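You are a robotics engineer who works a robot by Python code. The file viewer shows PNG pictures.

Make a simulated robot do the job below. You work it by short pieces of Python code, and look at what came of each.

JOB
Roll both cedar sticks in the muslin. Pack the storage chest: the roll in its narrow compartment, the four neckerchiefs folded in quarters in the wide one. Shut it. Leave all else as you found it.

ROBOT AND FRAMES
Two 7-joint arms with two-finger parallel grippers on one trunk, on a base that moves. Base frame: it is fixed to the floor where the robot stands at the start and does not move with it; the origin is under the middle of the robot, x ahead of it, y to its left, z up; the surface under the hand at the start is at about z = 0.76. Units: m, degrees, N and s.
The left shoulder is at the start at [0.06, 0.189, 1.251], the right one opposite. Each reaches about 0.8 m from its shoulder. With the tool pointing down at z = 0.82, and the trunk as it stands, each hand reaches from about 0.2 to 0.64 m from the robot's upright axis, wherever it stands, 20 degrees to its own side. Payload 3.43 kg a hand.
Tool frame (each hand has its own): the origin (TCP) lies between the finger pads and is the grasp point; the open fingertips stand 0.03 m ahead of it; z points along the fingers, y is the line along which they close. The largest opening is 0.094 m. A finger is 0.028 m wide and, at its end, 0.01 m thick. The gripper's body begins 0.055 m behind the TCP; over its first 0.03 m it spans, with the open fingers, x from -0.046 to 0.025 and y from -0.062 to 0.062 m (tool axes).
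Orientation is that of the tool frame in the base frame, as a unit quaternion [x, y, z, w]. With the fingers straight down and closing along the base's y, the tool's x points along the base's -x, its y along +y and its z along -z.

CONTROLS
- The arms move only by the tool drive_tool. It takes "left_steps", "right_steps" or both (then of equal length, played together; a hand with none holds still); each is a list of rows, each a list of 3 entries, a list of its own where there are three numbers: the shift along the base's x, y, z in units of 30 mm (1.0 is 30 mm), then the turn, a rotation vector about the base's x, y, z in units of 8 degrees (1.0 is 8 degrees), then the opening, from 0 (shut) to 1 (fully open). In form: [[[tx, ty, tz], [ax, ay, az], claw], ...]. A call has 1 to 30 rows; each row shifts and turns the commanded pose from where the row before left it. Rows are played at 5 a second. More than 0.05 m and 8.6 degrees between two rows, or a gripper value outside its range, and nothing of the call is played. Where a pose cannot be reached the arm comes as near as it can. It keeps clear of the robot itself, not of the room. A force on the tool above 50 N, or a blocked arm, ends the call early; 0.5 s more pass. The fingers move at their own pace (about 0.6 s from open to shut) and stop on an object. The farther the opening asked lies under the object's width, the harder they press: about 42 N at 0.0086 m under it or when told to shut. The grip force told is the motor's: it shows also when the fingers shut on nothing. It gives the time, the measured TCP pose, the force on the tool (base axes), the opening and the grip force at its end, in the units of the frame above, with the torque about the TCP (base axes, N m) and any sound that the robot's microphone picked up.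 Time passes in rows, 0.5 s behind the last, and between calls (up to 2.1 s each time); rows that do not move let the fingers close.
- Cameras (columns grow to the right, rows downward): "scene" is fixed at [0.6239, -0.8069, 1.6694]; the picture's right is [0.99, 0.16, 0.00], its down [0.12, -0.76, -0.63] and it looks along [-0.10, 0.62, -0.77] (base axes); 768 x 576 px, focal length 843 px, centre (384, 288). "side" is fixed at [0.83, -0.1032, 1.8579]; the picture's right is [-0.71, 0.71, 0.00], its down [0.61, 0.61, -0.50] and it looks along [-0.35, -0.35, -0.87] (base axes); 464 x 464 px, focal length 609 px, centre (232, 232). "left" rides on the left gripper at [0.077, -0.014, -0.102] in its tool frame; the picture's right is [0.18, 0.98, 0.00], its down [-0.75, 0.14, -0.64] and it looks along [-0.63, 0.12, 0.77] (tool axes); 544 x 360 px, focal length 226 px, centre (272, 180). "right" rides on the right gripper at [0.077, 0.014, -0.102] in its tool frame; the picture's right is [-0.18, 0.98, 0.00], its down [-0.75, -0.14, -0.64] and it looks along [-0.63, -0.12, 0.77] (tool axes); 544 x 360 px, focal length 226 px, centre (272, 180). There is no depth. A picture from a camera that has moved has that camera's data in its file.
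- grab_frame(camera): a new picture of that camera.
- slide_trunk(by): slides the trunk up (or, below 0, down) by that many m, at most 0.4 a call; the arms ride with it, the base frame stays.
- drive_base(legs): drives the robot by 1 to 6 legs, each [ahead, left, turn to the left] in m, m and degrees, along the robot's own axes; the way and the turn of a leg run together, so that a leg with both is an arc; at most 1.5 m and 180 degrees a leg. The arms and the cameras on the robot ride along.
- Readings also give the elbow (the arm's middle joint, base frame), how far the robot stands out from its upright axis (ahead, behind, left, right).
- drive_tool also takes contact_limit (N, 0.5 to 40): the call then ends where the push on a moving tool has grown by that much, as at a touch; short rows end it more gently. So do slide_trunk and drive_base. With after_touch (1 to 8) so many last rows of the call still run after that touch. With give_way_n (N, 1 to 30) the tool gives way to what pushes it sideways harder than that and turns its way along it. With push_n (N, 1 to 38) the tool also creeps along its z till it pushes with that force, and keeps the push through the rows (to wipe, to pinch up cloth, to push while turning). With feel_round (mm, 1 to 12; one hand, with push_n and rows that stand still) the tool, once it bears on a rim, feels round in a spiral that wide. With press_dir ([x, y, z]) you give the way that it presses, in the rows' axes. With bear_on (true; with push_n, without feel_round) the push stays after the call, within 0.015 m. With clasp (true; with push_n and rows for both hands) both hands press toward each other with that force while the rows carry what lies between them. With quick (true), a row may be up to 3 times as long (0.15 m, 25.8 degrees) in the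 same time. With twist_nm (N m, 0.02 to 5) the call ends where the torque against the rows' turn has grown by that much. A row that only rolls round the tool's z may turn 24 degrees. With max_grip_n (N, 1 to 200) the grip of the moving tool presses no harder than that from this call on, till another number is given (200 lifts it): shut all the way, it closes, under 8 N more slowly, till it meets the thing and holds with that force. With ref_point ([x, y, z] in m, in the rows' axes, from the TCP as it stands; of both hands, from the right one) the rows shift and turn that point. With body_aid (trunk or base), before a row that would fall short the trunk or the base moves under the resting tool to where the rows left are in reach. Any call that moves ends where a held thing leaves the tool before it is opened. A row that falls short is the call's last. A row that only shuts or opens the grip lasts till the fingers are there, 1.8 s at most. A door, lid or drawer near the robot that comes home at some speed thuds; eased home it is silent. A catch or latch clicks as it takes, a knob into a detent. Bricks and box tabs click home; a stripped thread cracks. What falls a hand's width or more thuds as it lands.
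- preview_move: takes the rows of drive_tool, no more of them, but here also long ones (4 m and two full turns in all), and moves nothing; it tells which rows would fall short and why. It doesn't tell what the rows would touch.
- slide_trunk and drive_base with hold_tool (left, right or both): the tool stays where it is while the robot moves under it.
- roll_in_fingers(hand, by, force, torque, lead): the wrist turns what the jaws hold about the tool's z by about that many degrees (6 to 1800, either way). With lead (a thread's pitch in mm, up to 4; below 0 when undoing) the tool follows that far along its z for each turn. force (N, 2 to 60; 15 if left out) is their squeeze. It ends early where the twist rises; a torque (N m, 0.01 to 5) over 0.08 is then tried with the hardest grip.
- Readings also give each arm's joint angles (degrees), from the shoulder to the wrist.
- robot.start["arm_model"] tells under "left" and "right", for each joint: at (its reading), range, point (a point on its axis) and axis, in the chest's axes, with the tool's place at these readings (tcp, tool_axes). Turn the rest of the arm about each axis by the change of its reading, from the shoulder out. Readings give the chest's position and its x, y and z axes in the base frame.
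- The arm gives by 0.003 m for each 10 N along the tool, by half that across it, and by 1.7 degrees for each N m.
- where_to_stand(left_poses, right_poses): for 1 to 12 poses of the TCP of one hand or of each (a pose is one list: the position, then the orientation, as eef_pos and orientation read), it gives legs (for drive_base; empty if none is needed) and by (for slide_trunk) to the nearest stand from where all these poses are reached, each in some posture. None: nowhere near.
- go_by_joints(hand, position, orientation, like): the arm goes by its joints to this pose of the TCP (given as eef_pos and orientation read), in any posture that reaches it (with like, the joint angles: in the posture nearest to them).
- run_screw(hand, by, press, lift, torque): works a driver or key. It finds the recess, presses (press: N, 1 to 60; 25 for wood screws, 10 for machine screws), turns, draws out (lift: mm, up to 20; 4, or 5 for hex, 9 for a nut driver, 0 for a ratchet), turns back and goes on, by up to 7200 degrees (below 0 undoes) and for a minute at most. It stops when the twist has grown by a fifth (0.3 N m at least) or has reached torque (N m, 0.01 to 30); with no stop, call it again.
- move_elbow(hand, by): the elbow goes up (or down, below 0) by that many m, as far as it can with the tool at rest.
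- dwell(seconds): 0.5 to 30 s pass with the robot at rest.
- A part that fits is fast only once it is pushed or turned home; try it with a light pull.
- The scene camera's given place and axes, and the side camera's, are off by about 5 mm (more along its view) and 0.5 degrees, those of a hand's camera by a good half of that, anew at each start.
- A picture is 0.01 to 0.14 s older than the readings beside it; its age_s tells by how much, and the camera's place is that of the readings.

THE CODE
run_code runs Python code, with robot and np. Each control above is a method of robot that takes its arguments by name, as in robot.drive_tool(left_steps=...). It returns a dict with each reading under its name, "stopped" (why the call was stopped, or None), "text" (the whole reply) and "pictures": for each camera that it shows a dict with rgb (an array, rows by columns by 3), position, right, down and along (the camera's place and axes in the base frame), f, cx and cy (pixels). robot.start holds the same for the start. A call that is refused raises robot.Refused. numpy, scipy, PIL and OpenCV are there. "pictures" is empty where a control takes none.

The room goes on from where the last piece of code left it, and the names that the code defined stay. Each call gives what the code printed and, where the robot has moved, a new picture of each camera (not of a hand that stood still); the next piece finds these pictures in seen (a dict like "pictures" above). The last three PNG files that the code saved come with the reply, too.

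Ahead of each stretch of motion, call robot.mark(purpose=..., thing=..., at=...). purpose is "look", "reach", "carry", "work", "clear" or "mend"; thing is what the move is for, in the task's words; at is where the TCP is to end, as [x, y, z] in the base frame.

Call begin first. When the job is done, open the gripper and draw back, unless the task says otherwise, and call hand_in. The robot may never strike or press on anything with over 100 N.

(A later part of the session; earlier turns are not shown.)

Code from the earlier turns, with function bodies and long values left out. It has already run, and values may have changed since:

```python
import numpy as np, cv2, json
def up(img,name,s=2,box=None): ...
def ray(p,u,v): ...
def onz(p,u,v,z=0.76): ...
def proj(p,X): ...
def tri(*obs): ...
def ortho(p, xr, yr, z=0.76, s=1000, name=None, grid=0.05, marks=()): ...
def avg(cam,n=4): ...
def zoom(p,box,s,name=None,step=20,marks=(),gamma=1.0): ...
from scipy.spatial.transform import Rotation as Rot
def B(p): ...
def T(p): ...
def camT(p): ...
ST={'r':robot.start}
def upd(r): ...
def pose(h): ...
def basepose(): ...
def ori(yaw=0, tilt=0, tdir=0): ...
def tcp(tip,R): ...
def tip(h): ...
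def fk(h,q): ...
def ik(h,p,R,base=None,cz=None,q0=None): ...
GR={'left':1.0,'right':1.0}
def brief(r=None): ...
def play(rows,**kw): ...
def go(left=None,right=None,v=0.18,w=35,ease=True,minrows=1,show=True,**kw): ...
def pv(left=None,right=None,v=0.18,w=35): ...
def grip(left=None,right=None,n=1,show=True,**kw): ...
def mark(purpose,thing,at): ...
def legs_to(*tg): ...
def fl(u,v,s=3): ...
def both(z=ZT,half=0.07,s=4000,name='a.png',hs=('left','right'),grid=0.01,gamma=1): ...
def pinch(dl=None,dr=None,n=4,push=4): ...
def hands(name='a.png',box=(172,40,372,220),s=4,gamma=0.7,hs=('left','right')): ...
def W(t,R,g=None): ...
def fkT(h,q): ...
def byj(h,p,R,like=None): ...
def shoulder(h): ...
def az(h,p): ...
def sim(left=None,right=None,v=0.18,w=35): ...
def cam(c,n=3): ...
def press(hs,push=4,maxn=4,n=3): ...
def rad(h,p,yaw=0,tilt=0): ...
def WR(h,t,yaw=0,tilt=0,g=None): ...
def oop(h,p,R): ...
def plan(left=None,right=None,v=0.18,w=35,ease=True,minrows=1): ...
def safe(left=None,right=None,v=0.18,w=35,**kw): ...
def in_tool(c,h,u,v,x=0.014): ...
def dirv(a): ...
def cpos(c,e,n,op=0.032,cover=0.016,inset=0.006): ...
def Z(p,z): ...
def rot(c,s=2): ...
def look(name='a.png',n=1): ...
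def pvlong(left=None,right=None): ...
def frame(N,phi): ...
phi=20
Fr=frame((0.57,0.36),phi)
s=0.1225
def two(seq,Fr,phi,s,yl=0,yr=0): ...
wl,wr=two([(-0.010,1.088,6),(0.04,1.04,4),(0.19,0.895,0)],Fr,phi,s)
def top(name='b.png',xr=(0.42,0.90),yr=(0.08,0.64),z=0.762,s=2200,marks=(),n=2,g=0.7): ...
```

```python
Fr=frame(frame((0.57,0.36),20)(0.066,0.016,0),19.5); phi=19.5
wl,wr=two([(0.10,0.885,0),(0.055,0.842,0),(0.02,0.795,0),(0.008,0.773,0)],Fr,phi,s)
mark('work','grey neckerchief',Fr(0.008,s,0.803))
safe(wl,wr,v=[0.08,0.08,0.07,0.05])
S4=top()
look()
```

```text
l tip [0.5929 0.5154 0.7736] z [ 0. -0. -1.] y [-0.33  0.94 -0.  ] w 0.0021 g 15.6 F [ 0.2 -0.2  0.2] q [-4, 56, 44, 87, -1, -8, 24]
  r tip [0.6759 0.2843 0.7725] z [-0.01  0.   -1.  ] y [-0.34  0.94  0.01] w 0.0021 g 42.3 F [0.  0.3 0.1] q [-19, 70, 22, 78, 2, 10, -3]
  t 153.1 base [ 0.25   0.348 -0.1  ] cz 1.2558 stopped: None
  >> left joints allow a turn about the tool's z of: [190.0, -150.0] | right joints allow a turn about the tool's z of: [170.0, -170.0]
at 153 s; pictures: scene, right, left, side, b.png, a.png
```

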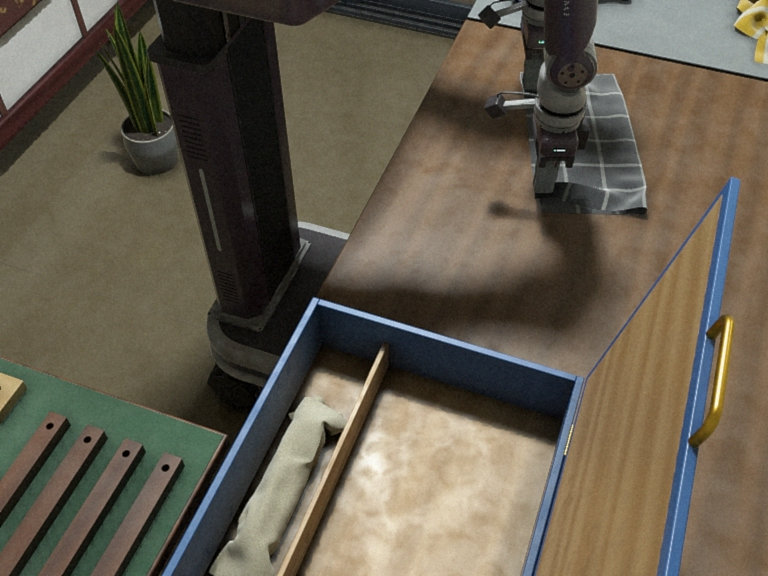

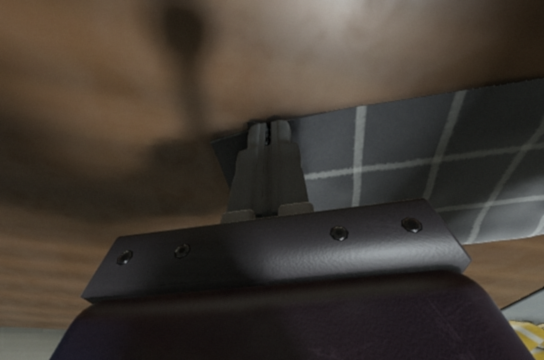

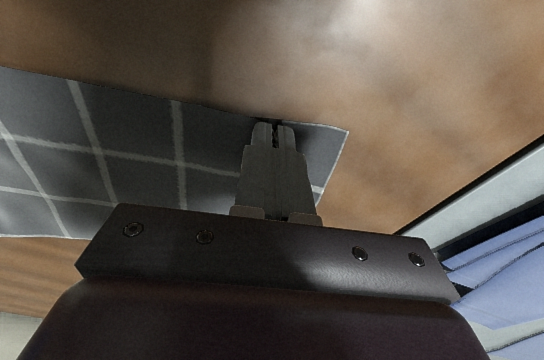

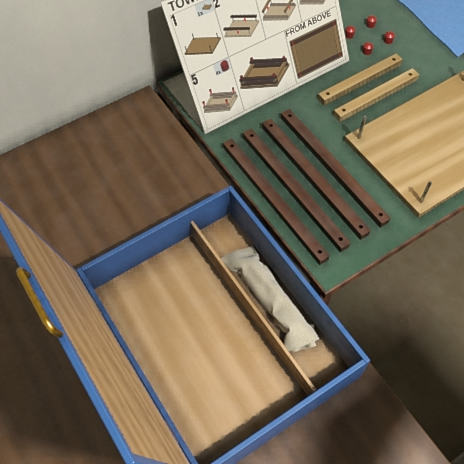

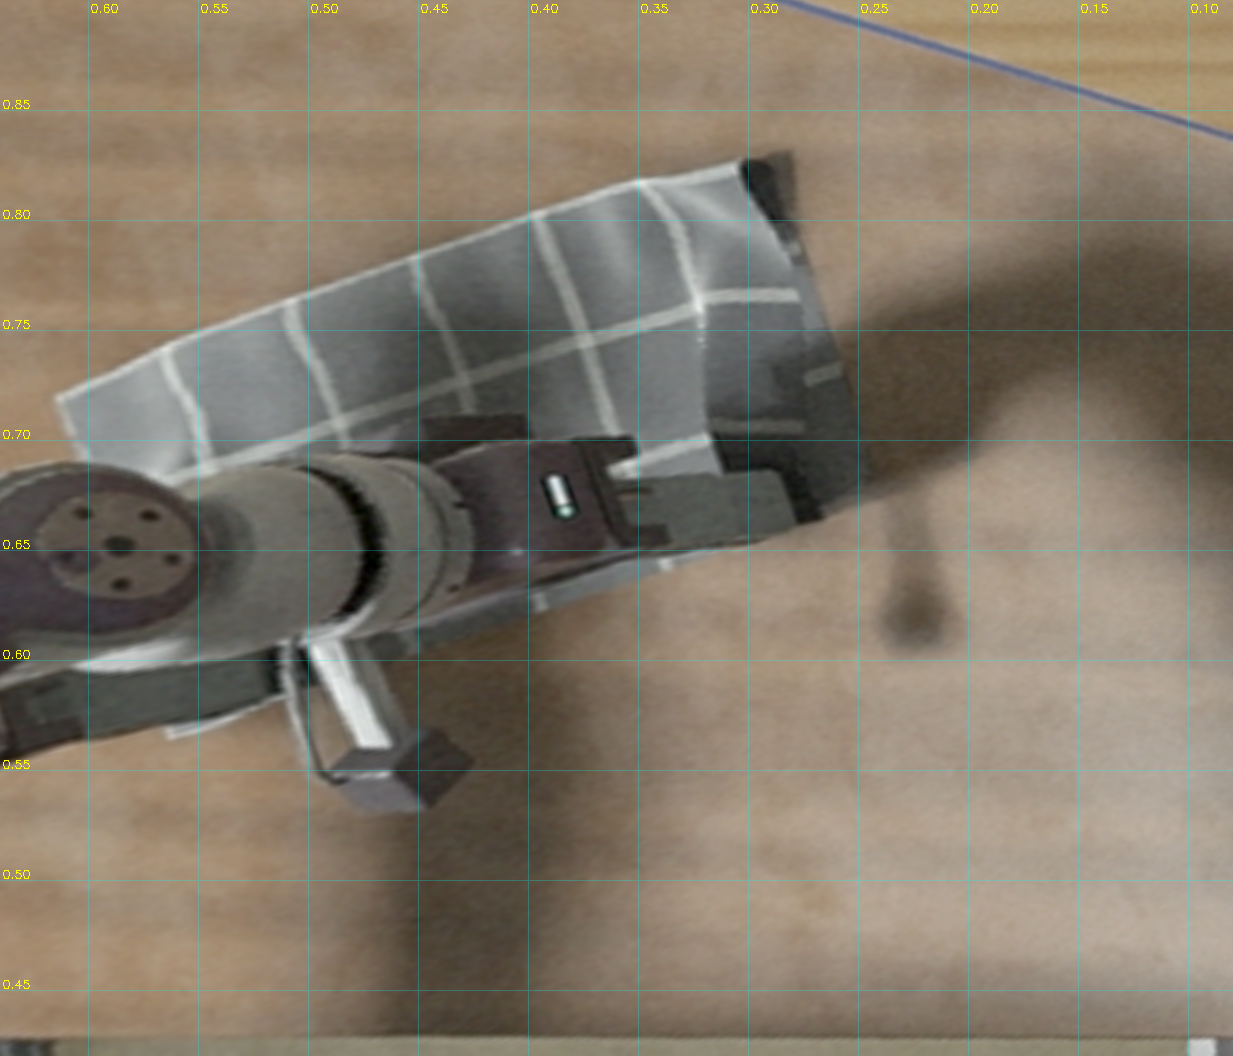

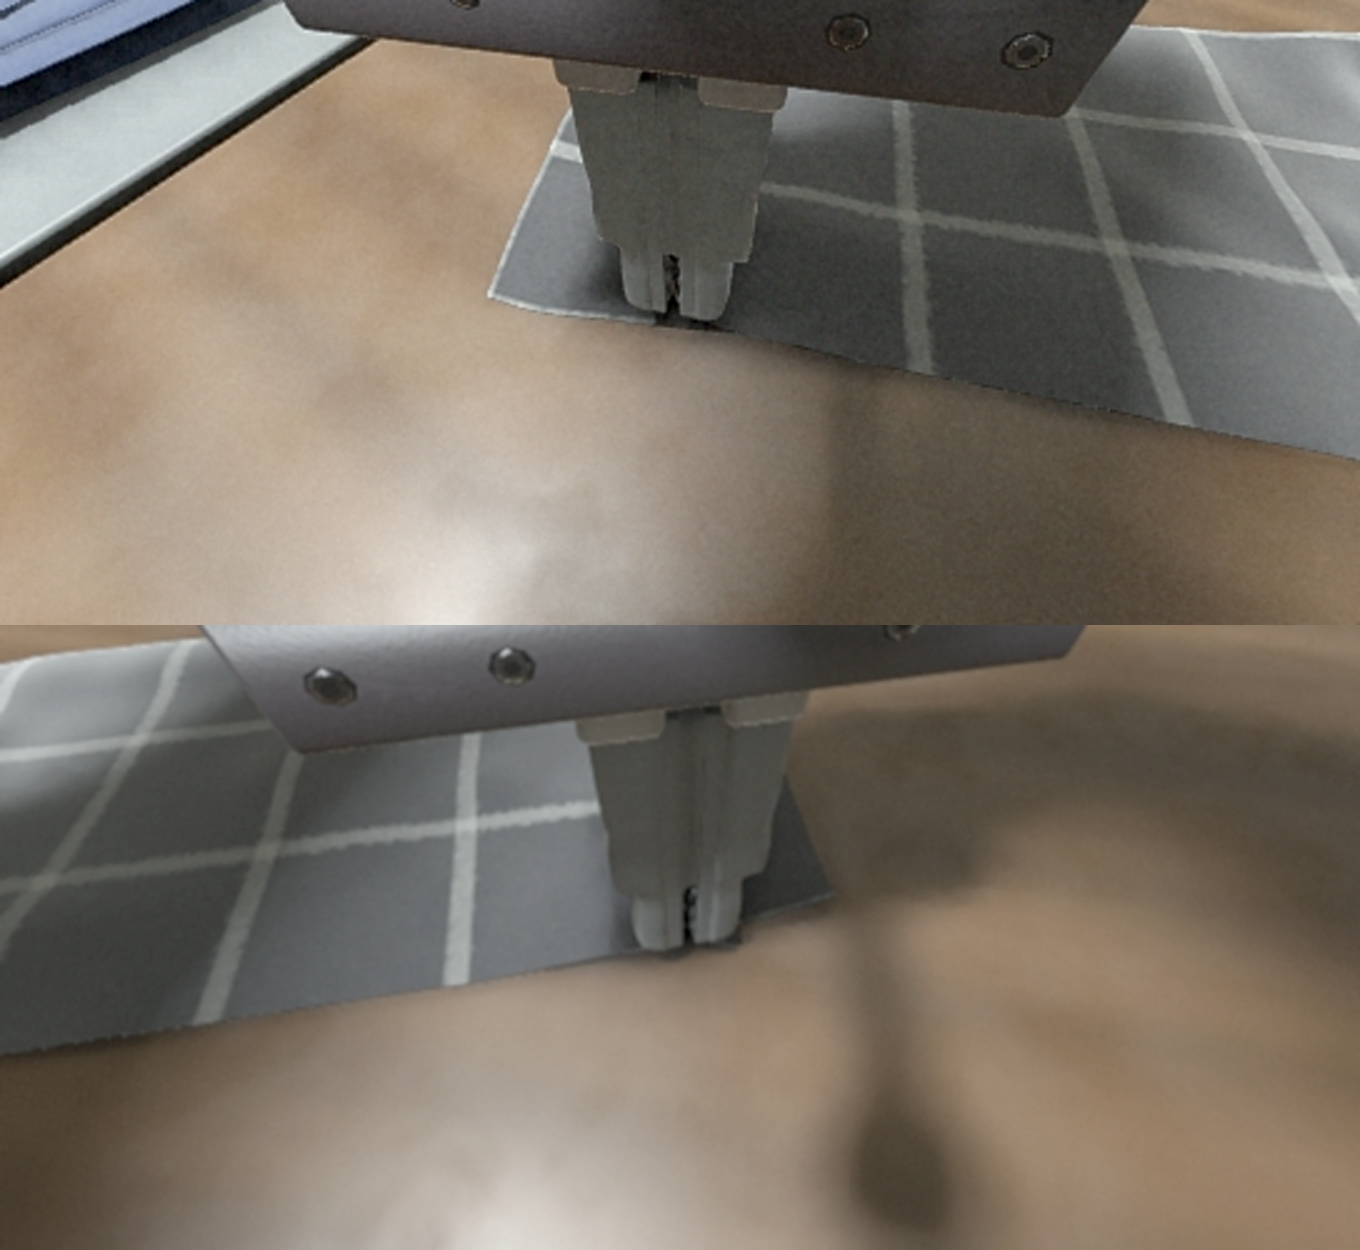

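```python
mark('clear','grey neckerchief',Fr(0.01,0.15,0.87))
def rel(Fr,phi,s,f,z,op=0.05):
    wl=[WR('left',Fr(f,s,z),phi,0,0.0),WR('left',Fr(f,s+op/2,z),phi,0,op),WR('left',Fr(f,s+op/2,z+0.07),phi,0,op)]
    wr=[WR('right',Fr(f,-s,z),phi,0,0.0),WR('right',Fr(f,-s-op/2,z+0.002),phi,0,op),WR('right',Fr(f,-s-op/2,z+0.07),phi,0,op)]
    return wl,wr
wl,wr=rel(Fr,phi,s,0.013,0.768)
safe(wl,wr,v=[0.03,0.03,0.1])
S4=top()
look()
```

```text
l tip [0.5899 0.5417 0.8383] z [ 0.    0.01 -1.  ] y [-0.33  0.94  0.01] w 0.0498 g 0.1 F [ 0.3 -0.1  0. ] q [1, 43, 44, 98, 3, -5, 15]
  r tip [0.6874 0.2628 0.8381] z [ 0.01  0.   -1.  ] y [-0.33  0.94 -0.  ] w 0.0504 g 0.0 F [-0.   0.2  0.2] q [-16, 58, 22, 87, 0, 12, -4]
  t 155.6 base [ 0.25   0.348 -0.1  ] cz 1.2557 stopped: None
  >> left joints allow a turn about the tool's z of: [350.0, -310.0] | right joints allow a turn about the tool's z of: [170.0, -170.0]
at 156 s; pictures: scene, right, left, side, b.png, a.png
```

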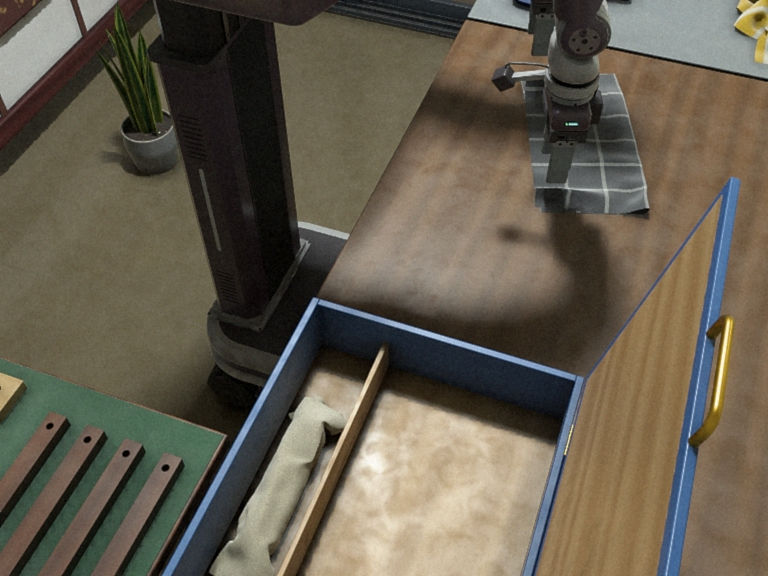

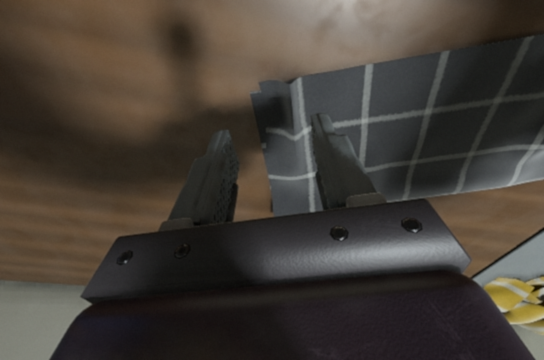

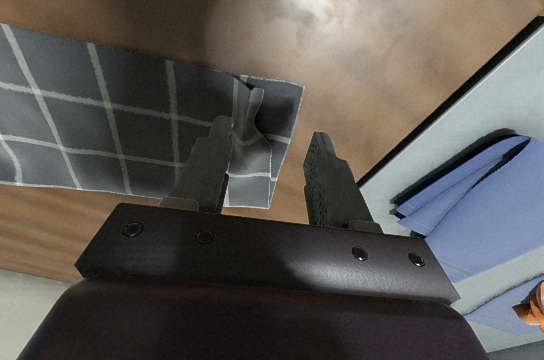

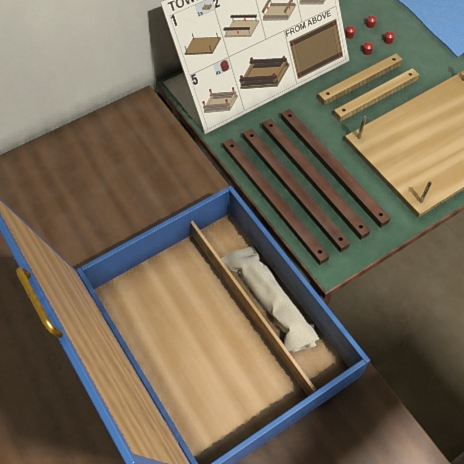

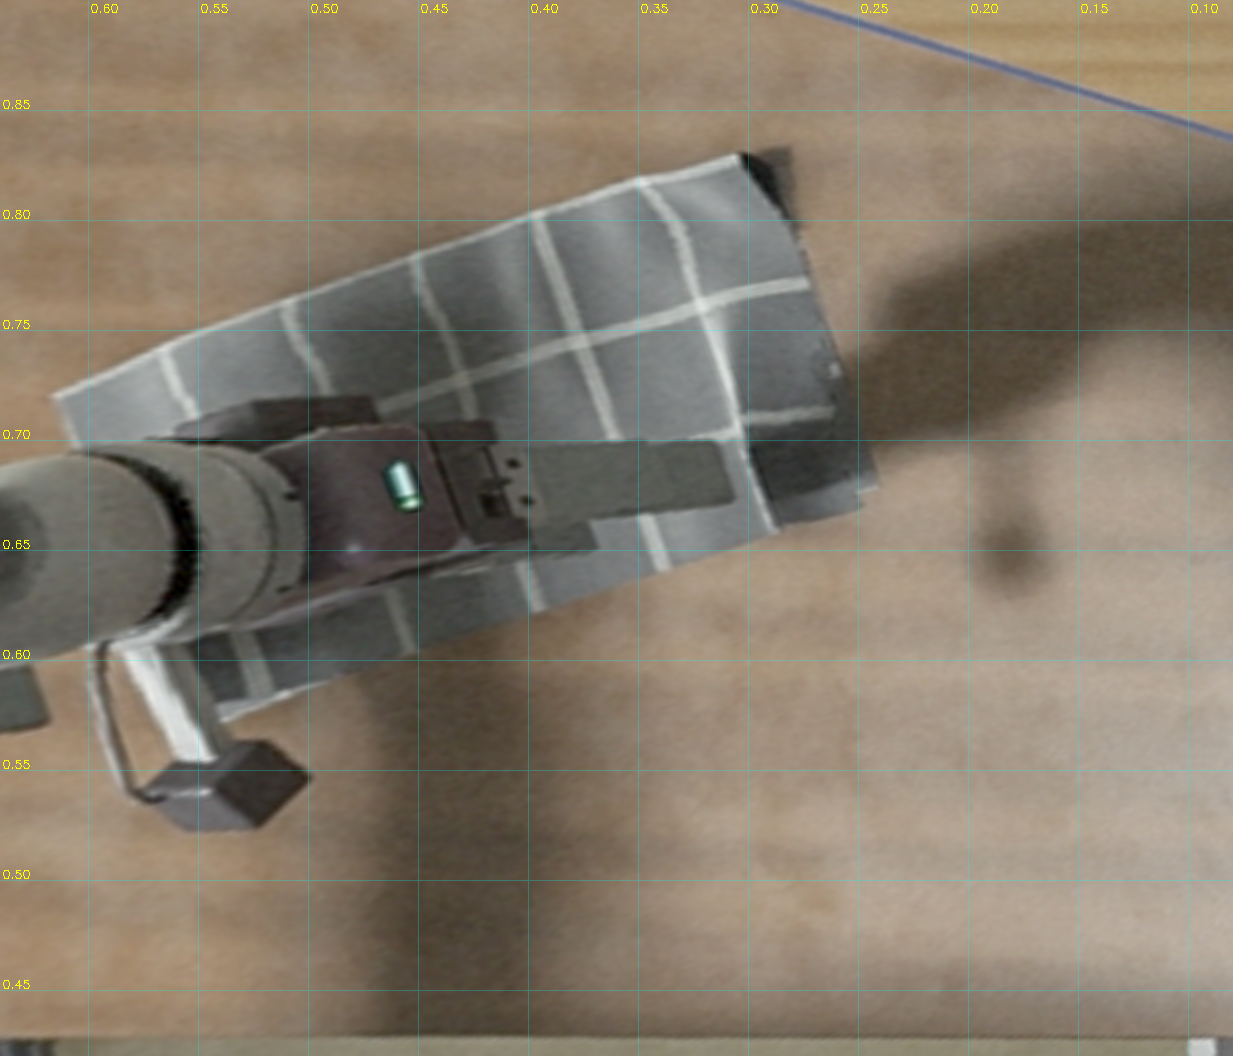

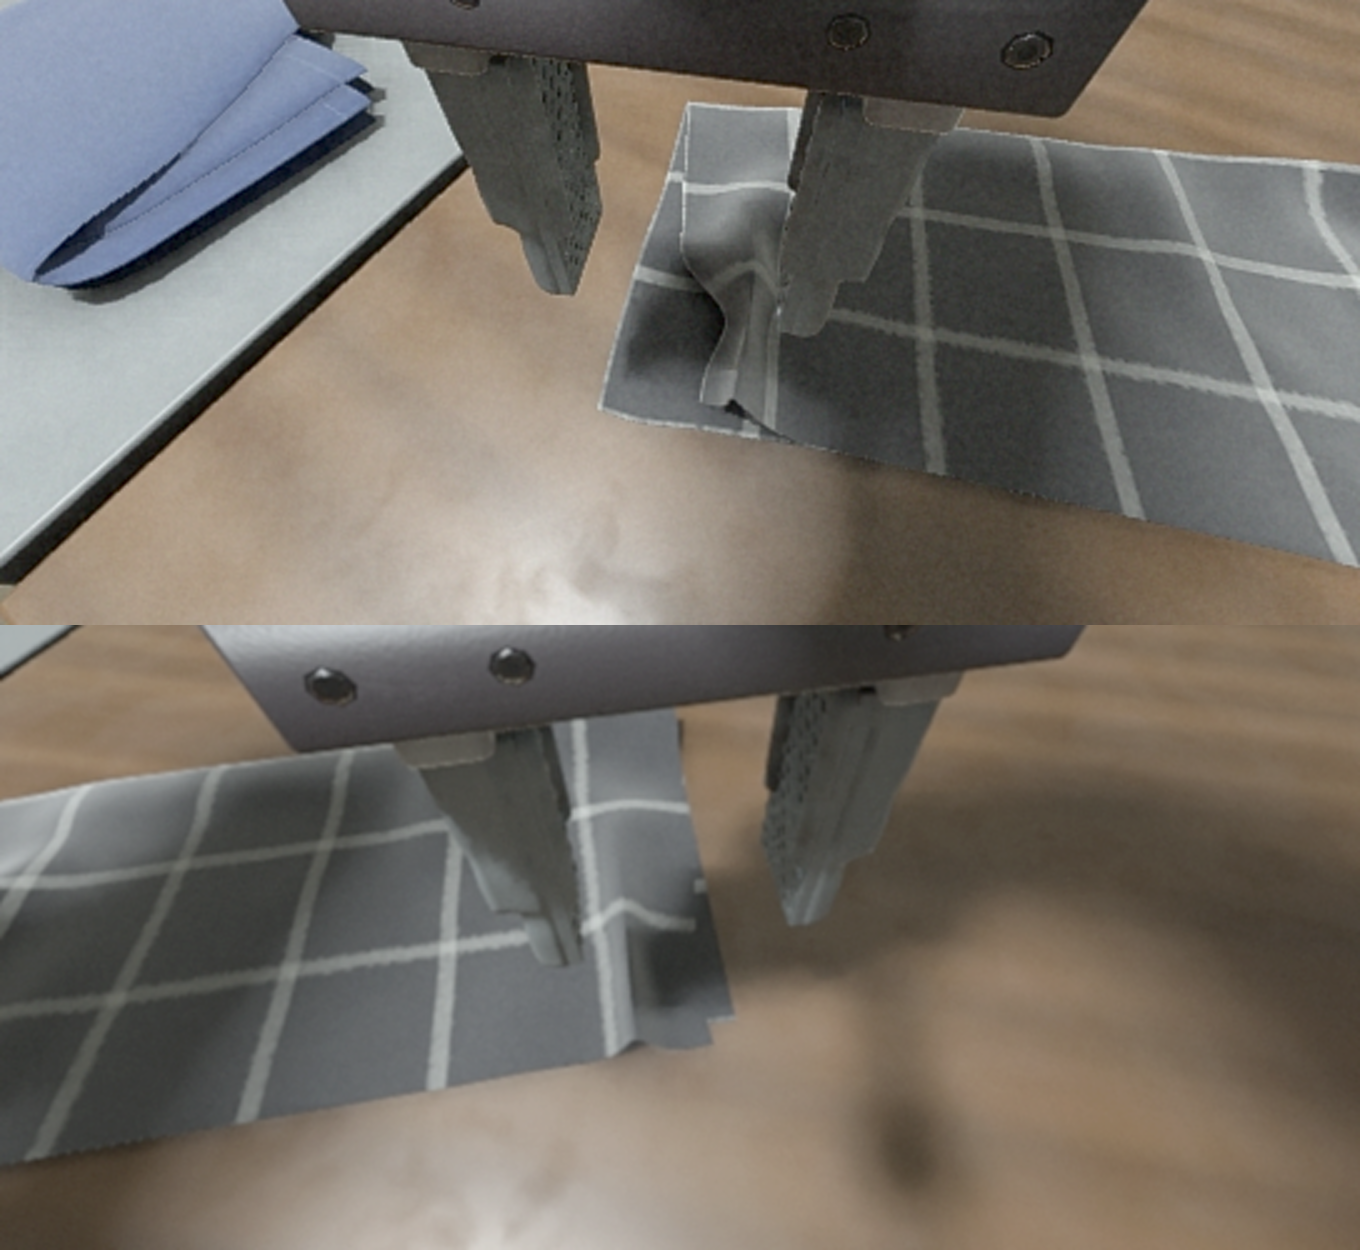

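```python
ef=dirv(17); el=dirv(107)
pF=np.array([0.831,0.283,0])-0.010*ef+0.034*el; pC=np.array([0.675,0.243,0])+0.010*ef+0.036*el
print(pF,pC,np.linalg.norm(pF-pC))
for tl,tr in ((0,0),(8,0),(8,10)):
    Rl=ori(17-179.9,tl,17); Rr=ori(17,tr,17)
    print(tl,tr,ik('left',tcp(Z(pF,0.76),Rl),Rl,q0=[-20,90,0,50,0,40,-130]))
    pvlong([W([0.72,0.45,0.86],ori(-70)),W(Z(pF,0.82),Rl),W(Z(pF,0.76),Rl)],[W(Z(pC,0.83),Rr),W(Z(pC,0.82),Rr),W(Z(pC,0.76),Rr)])
for base in ([0.30,0.05,-30],[0.30,0.02,-20],[0.28,0.08,-35]):
  print(base)
  for vc in (-0.205,-0.405):
    for u,z,t in ((0.745,1.09,25),(0.57,0.92,0),(0.74,0.775,8)):
        o=[]
        for h,sg in (('left',1),('right',-1)):
            p=np.array([u,vc+sg*0.072,z]); R=ori(-90*sg,t,-20)
            q,e,ea=ik(h,tcp(p,R),R,base=np.array(base),q0=[-sg*20,60,10,80,0,20,-40 if sg>0 else -110]); o.append((q.astype(int).tolist(),e))
        print('  ',vc,u,z,o)
```

```text
[0.8115 0.3126 0.    ] [0.674  0.2804 0.    ] 0.14118886208914344
0 0 (array([ -24.,  114.,  -12.,   23.,   -0.,   54., -139.]), 11.0, 1.4)
left hand would fall short: row 3 (row 3: joint 6 at its end (1 is at the shoulder); short by 0.035 m and 0.0 degrees; the last pose is in reach with the trunk moved by -0.05 m; with body_aid the robot looks for a place from which the rows are in reach)
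8 0 (array([ -26.,  107.,   -6.,   32.,   -8.,   43., -131.]), 0.0, 0.0)
every row is in reach
8 10 (array([ -26.,  107.,   -6.,   32.,   -8.,   43., -131.]), 0.0, 0.0)
every row is in reach
[0.3, 0.05, -30]
   -0.205 0.745 1.09 [([-24, 19, 18, 110, -51, 18, 11], 0.0), ([-16, 31, 10, 101, -9, 14, -96], 0.0)]
   -0.205 0.57 0.92 [([-39, 42, 20, 108, 0, 9, -21], 0.0), ([-7, 42, 20, 108, 0, 9, -114], 0.0)]
   -0.205 0.74 0.775 [([-19, 68, 31, 66, -25, 9, -16], 0.0), ([-15, 84, 8, 61, -2, 19, -104], 0.0)]
   -0.405 0.745 1.09 [([-37, 54, 0, 67, -26, 44, -6], 0.0), ([7, 47, 3, 77, 15, 29, -139], 0.0)]
   -0.405 0.57 0.92 [([-47, 72, 1, 61, 0, 46, -13], 0.0), ([17, 57, 10, 83, 0, 30, -137], 0.0)]
   -0.405 0.74 0.775 [([-32, 114, -12, 20, -7, 51, -24], 21.5), ([6, 114, -12, 20, 3, 49, -127], 11.4)]
[0.3, 0.02, -20]
   -0.205 0.745 1.09 [([-30, 20, 19, 107, -46, 17, 2], 0.0), ([-10, 22, 17, 107, -22, 11, -79], 0.0)]
   -0.205 0.57 0.92 [([-44, 43, 20, 108, 0, 10, -26], 0.0), ([0, 38, 24, 116, 2, 2, -111], 0.0)]
   -0.205 0.74 0.775 [([-26, 72, 23, 69, -21, 10, -24], 0.0), ([-8, 77, 15, 71, -6, 10, -96], 0.0)]
   -0.405 0.745 1.09 [([-44, 55, 0, 66, -25, 44, -10], 0.0), ([16, 37, 9, 89, 19, 22, -142], 0.0)]
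   -0.405 0.57 0.92 [([-54, 72, 1, 61, 0, 46, -16], 0.0), ([27, 50, 14, 94, 0, 21, -137], 0.0)]
   -0.405 0.74 0.775 [([-40, 114, -12, 20, -6, 50, -26], 26.0), ([15, 94, 1, 47, 4, 30, -128], 0.0)]
[0.28, 0.08, -35]
   -0.205 0.745 1.09 [([-20, 21, 20, 104, -45, 20, 5], 0.0), ([-18, 39, 6, 90, -3, 20, -105], 0.0)]
   -0.205 0.57 0.92 [([-33, 44, 18, 105, 0, 12, -22], 0.0), ([-9, 48, 16, 99, 0, 17, -116], 0.0)]
   -0.205 0.74 0.775 [([-15, 73, 21, 68, -21, 11, -20], 0.0), ([-17, 96, -1, 45, 0, 32, -108], 0.0)]
   -0.405 0.745 1.09 [([-32, 59, -2, 60, -25, 48, -9], 0.0), ([3, 60, -3, 60, 12, 40, -135], 0.0)]
   -0.405 0.57 0.92 [([-41, 78, -2, 53, 0, 52, -14], 0.0), ([12, 67, 4, 69, 0, 40, -137], 0.0)]
   -0.405 0.74 0.775 [([-27, 114, -12, 20, -7, 50, -24], 34.6), ([1, 113, -12, 20, 3, 47, -128], 46.2)]
at 156 s; pictures: scene, side
```

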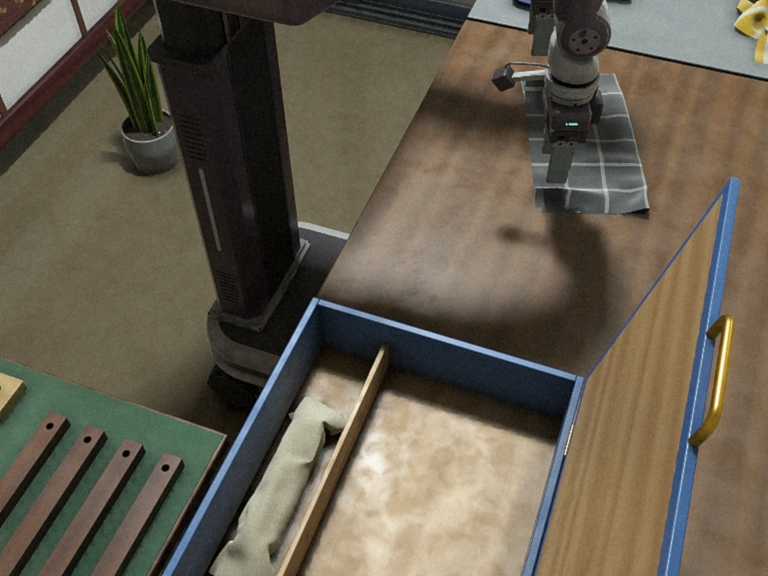

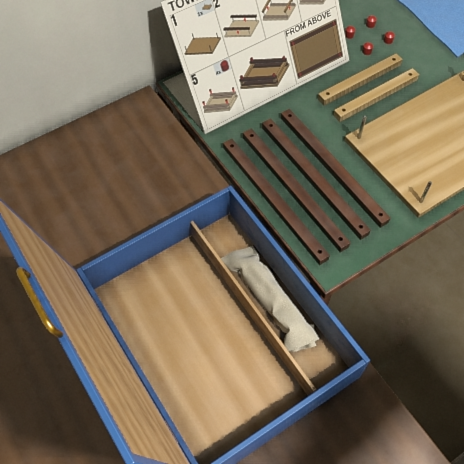

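```python
def segd(a,b,c,d):
    t=np.linspace(0,1,15)[:,None]; P=a+(b-a)*t; Q=c+(d-c)*t
    return np.min(np.linalg.norm(P[:,None]-Q[None],axis=2))
def clearance(ql,qr):
    (pl,_,al),(pr,_,ar)=fk('left',ql),fk('right',qr)
    A=[al[3],al[4],al[5],pl];Bq=[ar[3],ar[4],ar[5],pr]
    return round(min(segd(A[i],A[i+1],Bq[j],Bq[j+1]) for i in range(3) for j in range(3)),3)
Rl=ori(17-179.9,8,17); Rr=ori(17,0,17)
ql=ik('left',tcp(Z(pF,0.76),Rl),Rl,q0=[-20,90,0,50,0,40,-130])[0]; qr=ik('right',tcp(Z(pC,0.76),Rr),Rr)[0]
print(clearance(ql,qr))
wl=[W([0.66,0.52,0.86],ori(-40),0.042),W([0.77,0.42,0.85],ori(-110,3,0),0.042),W(Z(pF,0.805),Rl,0.042)]
wr=[W(Z(pC,0.83)+[0.004,-0.01,0],Rr,0.046),W(Z(pC,0.815),Rr,0.042),W(Z(pC,0.80),Rr,0.042)]
mark('reach','grey neckerchief, end of the strip',Z(pF,0.79))
safe(wl,wr,w=42)
both(z=0.764,half=0.06,s=6000,gamma=0.6)
```

```text
0.081
  l tip [0.8113 0.3121 0.8046] z [ 0.13  0.05 -0.99] y [ 0.3  -0.95 -0.01] w 0.0437 g 0.0 F [0.2 0.  0. ] q [-26, 96, -12, 55, -10, 36, -128]
  r tip [0.6741 0.2802 0.7998] z [-0.01 -0.   -1.  ] y [-0.29  0.96 -0.  ] w 0.0414 g 0.1 F [-0.   0.1  0.2] q [-19, 64, 23, 83, -1, 10, 2]
  t 161.3 base [ 0.25   0.348 -0.1  ] cz 1.2538 stopped: None
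  >> left joints allow a turn about the tool's z of: [40.0, -300.0] | right joints allow a turn about the tool's z of: [170.0, -170.0]
at 161 s; pictures: scene, right, left, side, a.png
```

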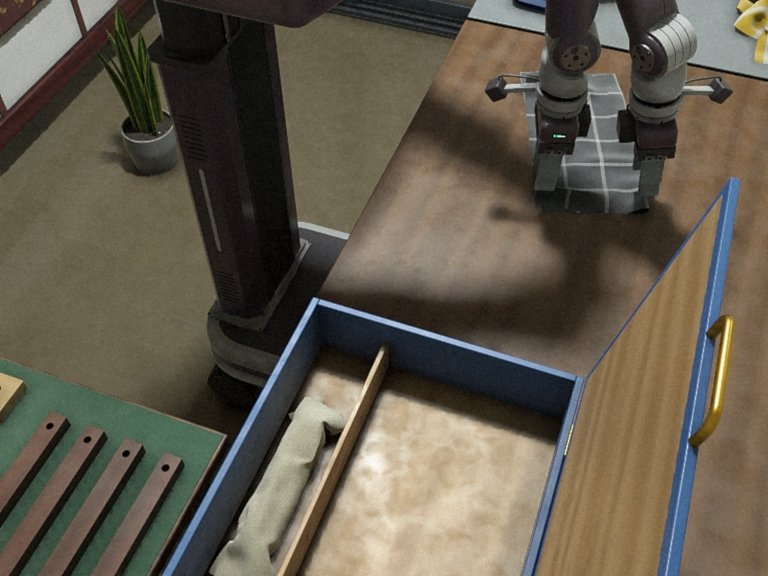

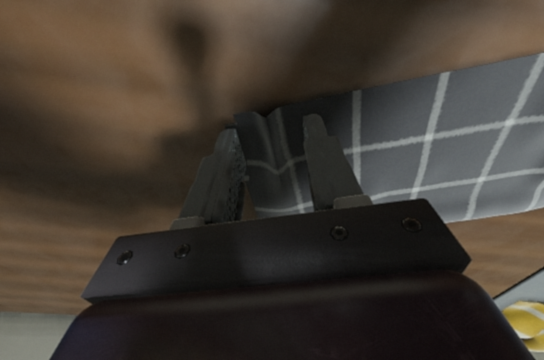

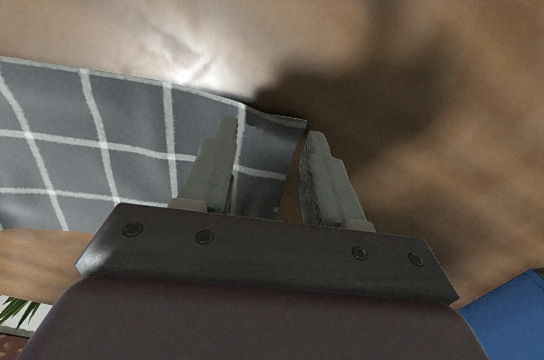

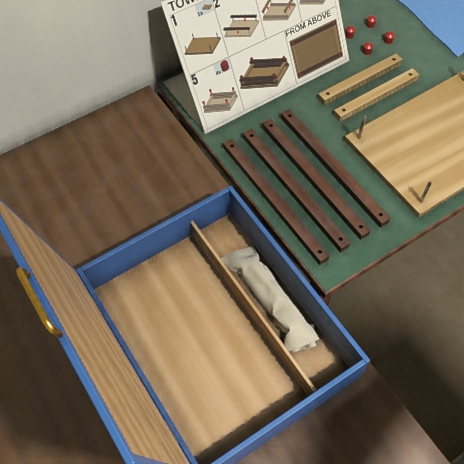

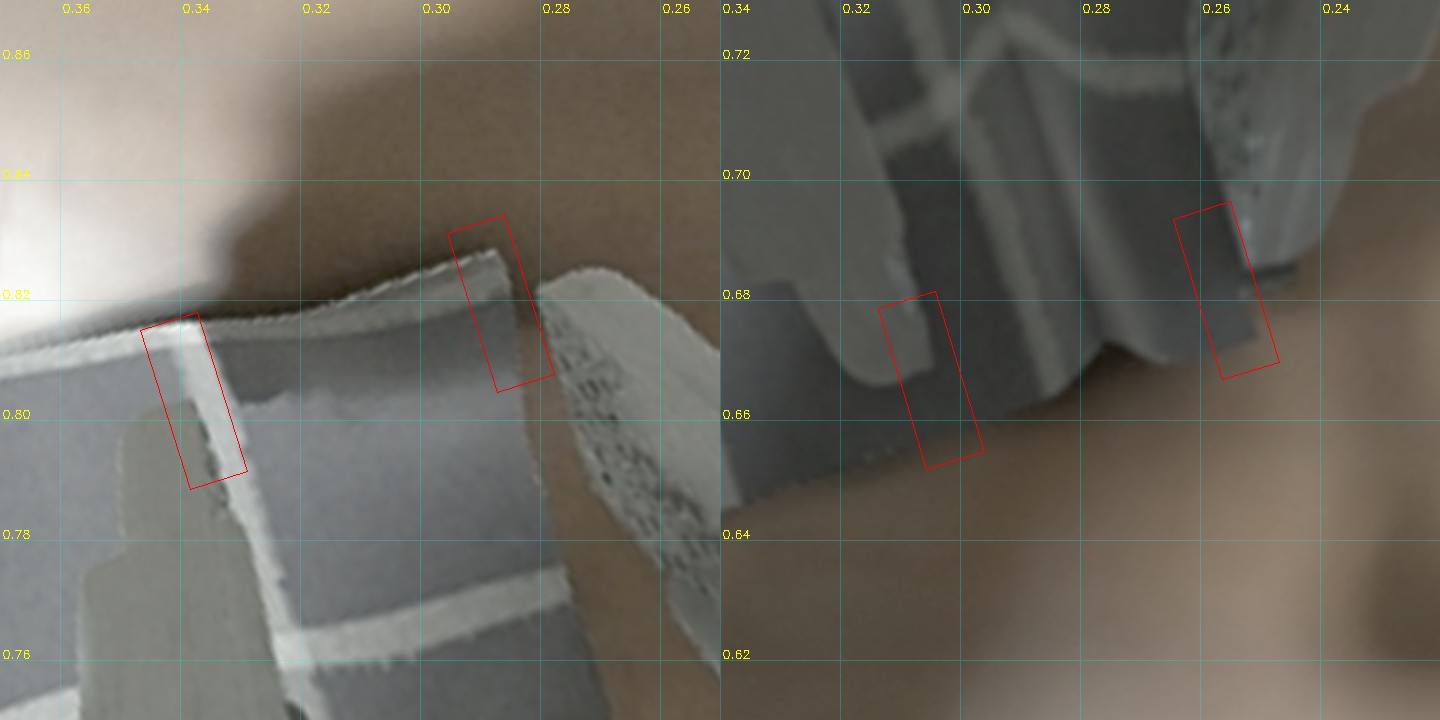

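```python
print(clearance(ST['r']['left_joint angles'],ST['r']['right_joint angles']))
pF2=pF+0.005*el+0.001*ef; pC2=pC+0.004*ef
safe([W(Z(pF2,0.78),Rl,0.042),W(Z(pF2,0.764),Rl,0.042)],[W(Z(pC2,0.782),Rr,0.042),W(Z(pC2,0.767),Rr,0.042)],v=[0.08,0.05],show=False)
print(clearance(ST['r']['left_joint angles'],ST['r']['right_joint angles']))
press(['left','right'],push=9)
mark('work','grey neckerchief, end of the strip',Z(pF2,0.79))
pinch(np.zeros(3),np.zeros(3),push=9)
hands(gamma=0.55)
```

```text
0.078
0.078
  press [np.float64(7.1), np.float64(11.1)] [np.float64(0.7611), np.float64(0.7635)]
  l tip [0.8121 0.3179 0.7613] z [ 0.13  0.04 -0.99] y [ 0.29 -0.96  0.  ] w 0.0034 g 5.9 F [-2.1  1.   8.6] q [-26, 106, -12, 42, -8, 38, -131]
  r tip [0.6793 0.2824 0.7638] z [ 0.01  0.   -1.  ] y [-0.29  0.96 -0.  ] w 0.0021 g 13.9 F [0.4 0.9 9.4] q [-19, 71, 22, 76, 0, 9, 2]
  t 171.3 base [ 0.25   0.348 -0.1  ] cz 1.2537 stopped: None
  >> left joints allow a turn about the tool's z of: [40.0, -300.0] | right joints allow a turn about the tool's z of: [170.0, -170.0]
at 171 s; pictures: scene, right, left, side, a.png
```

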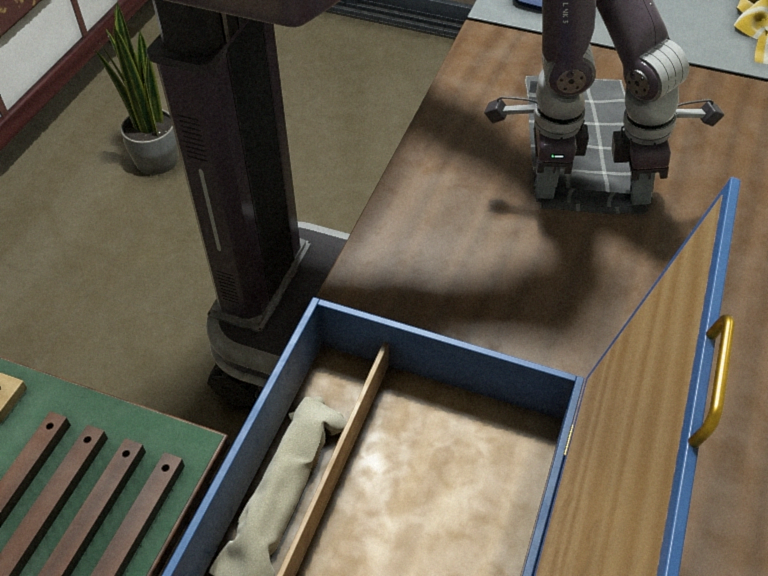

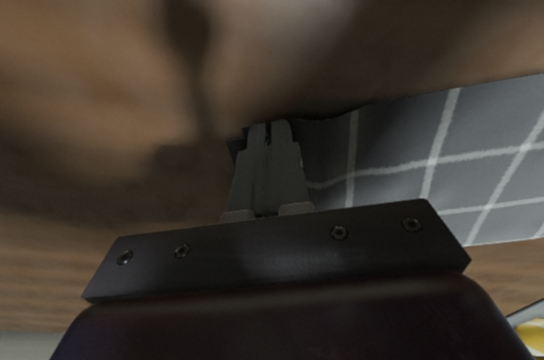

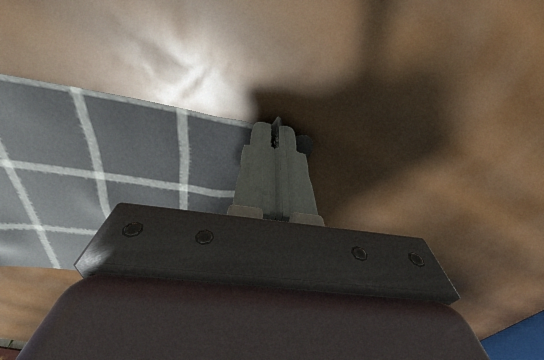

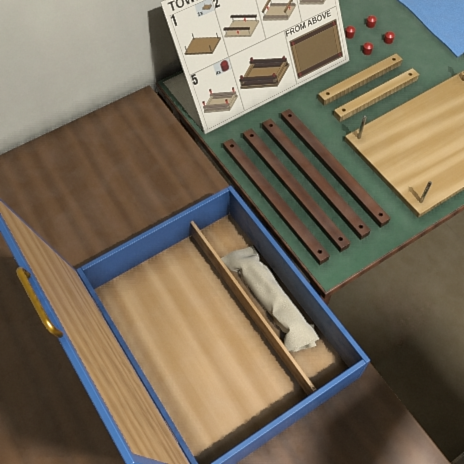

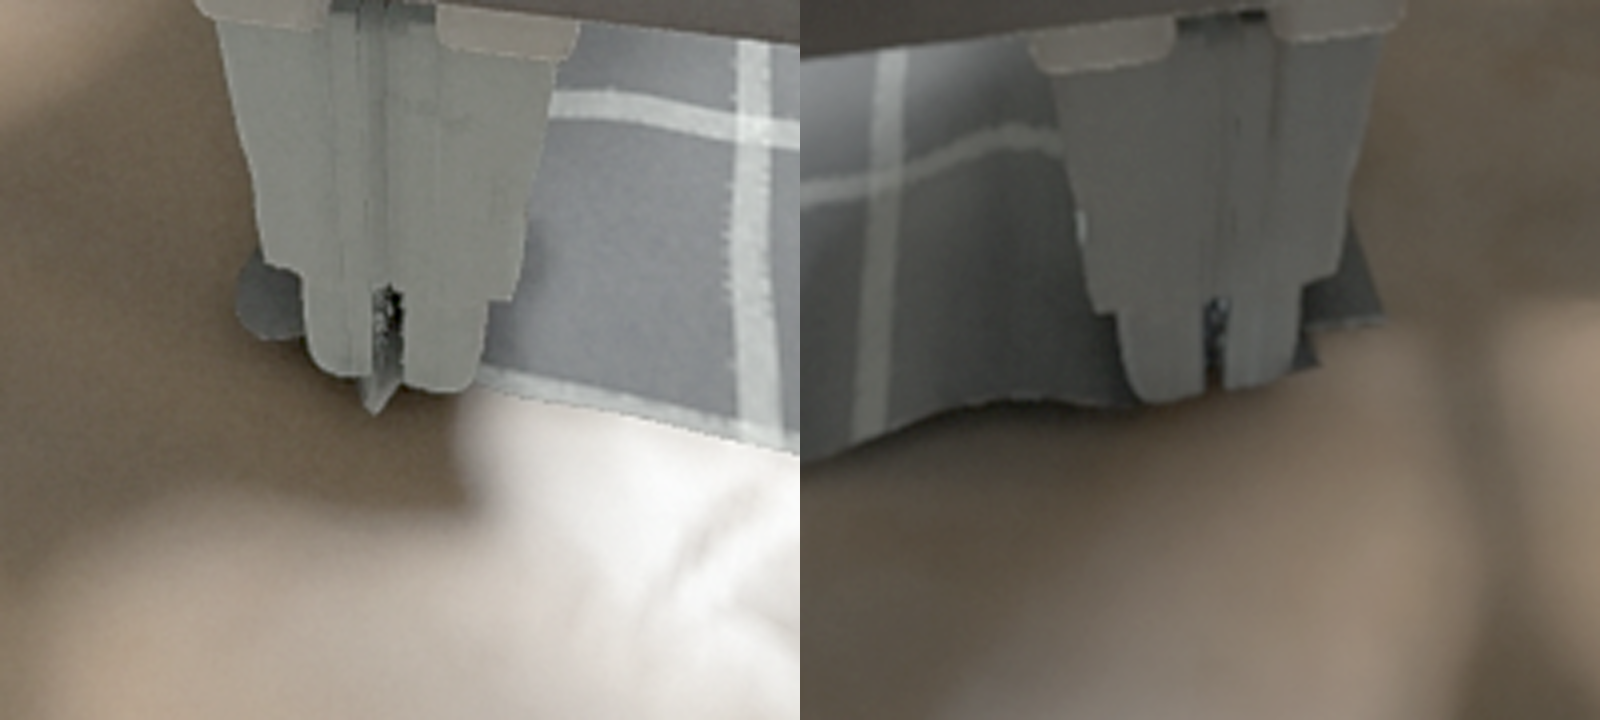

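```python
safe([W(Z(pF2,0.793)+0.003*el,Rl)],[W(Z(pC2,0.795)+0.003*el,Rr)],v=0.05)
hands(gamma=0.5,box=(132,40,412,220),s=3)
zoom(cam('scene',4),(510,130,690,240),8,'b.png',gamma=0.55)
```

```text
l tip [0.8093 0.3206 0.7888] z [ 0.13  0.04 -0.99] y [ 0.29 -0.96  0.  ] w 0.0019 g 41.9 F [-1.1 -0.3 -0.4] q [-26, 96, -10, 54, -10, 34, -129]
  r tip [0.6755 0.284  0.7917] z [-0. -0. -1.] y [-0.29  0.96  0.  ] w 0.0021 g 14.4 F [ 0.9  0.4 -0.1] q [-19, 66, 23, 81, 0, 10, 2]
  t 172.7 base [ 0.25   0.348 -0.1  ] cz 1.2537 stopped: None
  >> left joints allow a turn about the tool's z of: [40.0, -300.0] | right joints allow a turn about the tool's z of: [170.0, -170.0]
at 173 s; pictures: scene, right, left, side, a.png, b.png
```

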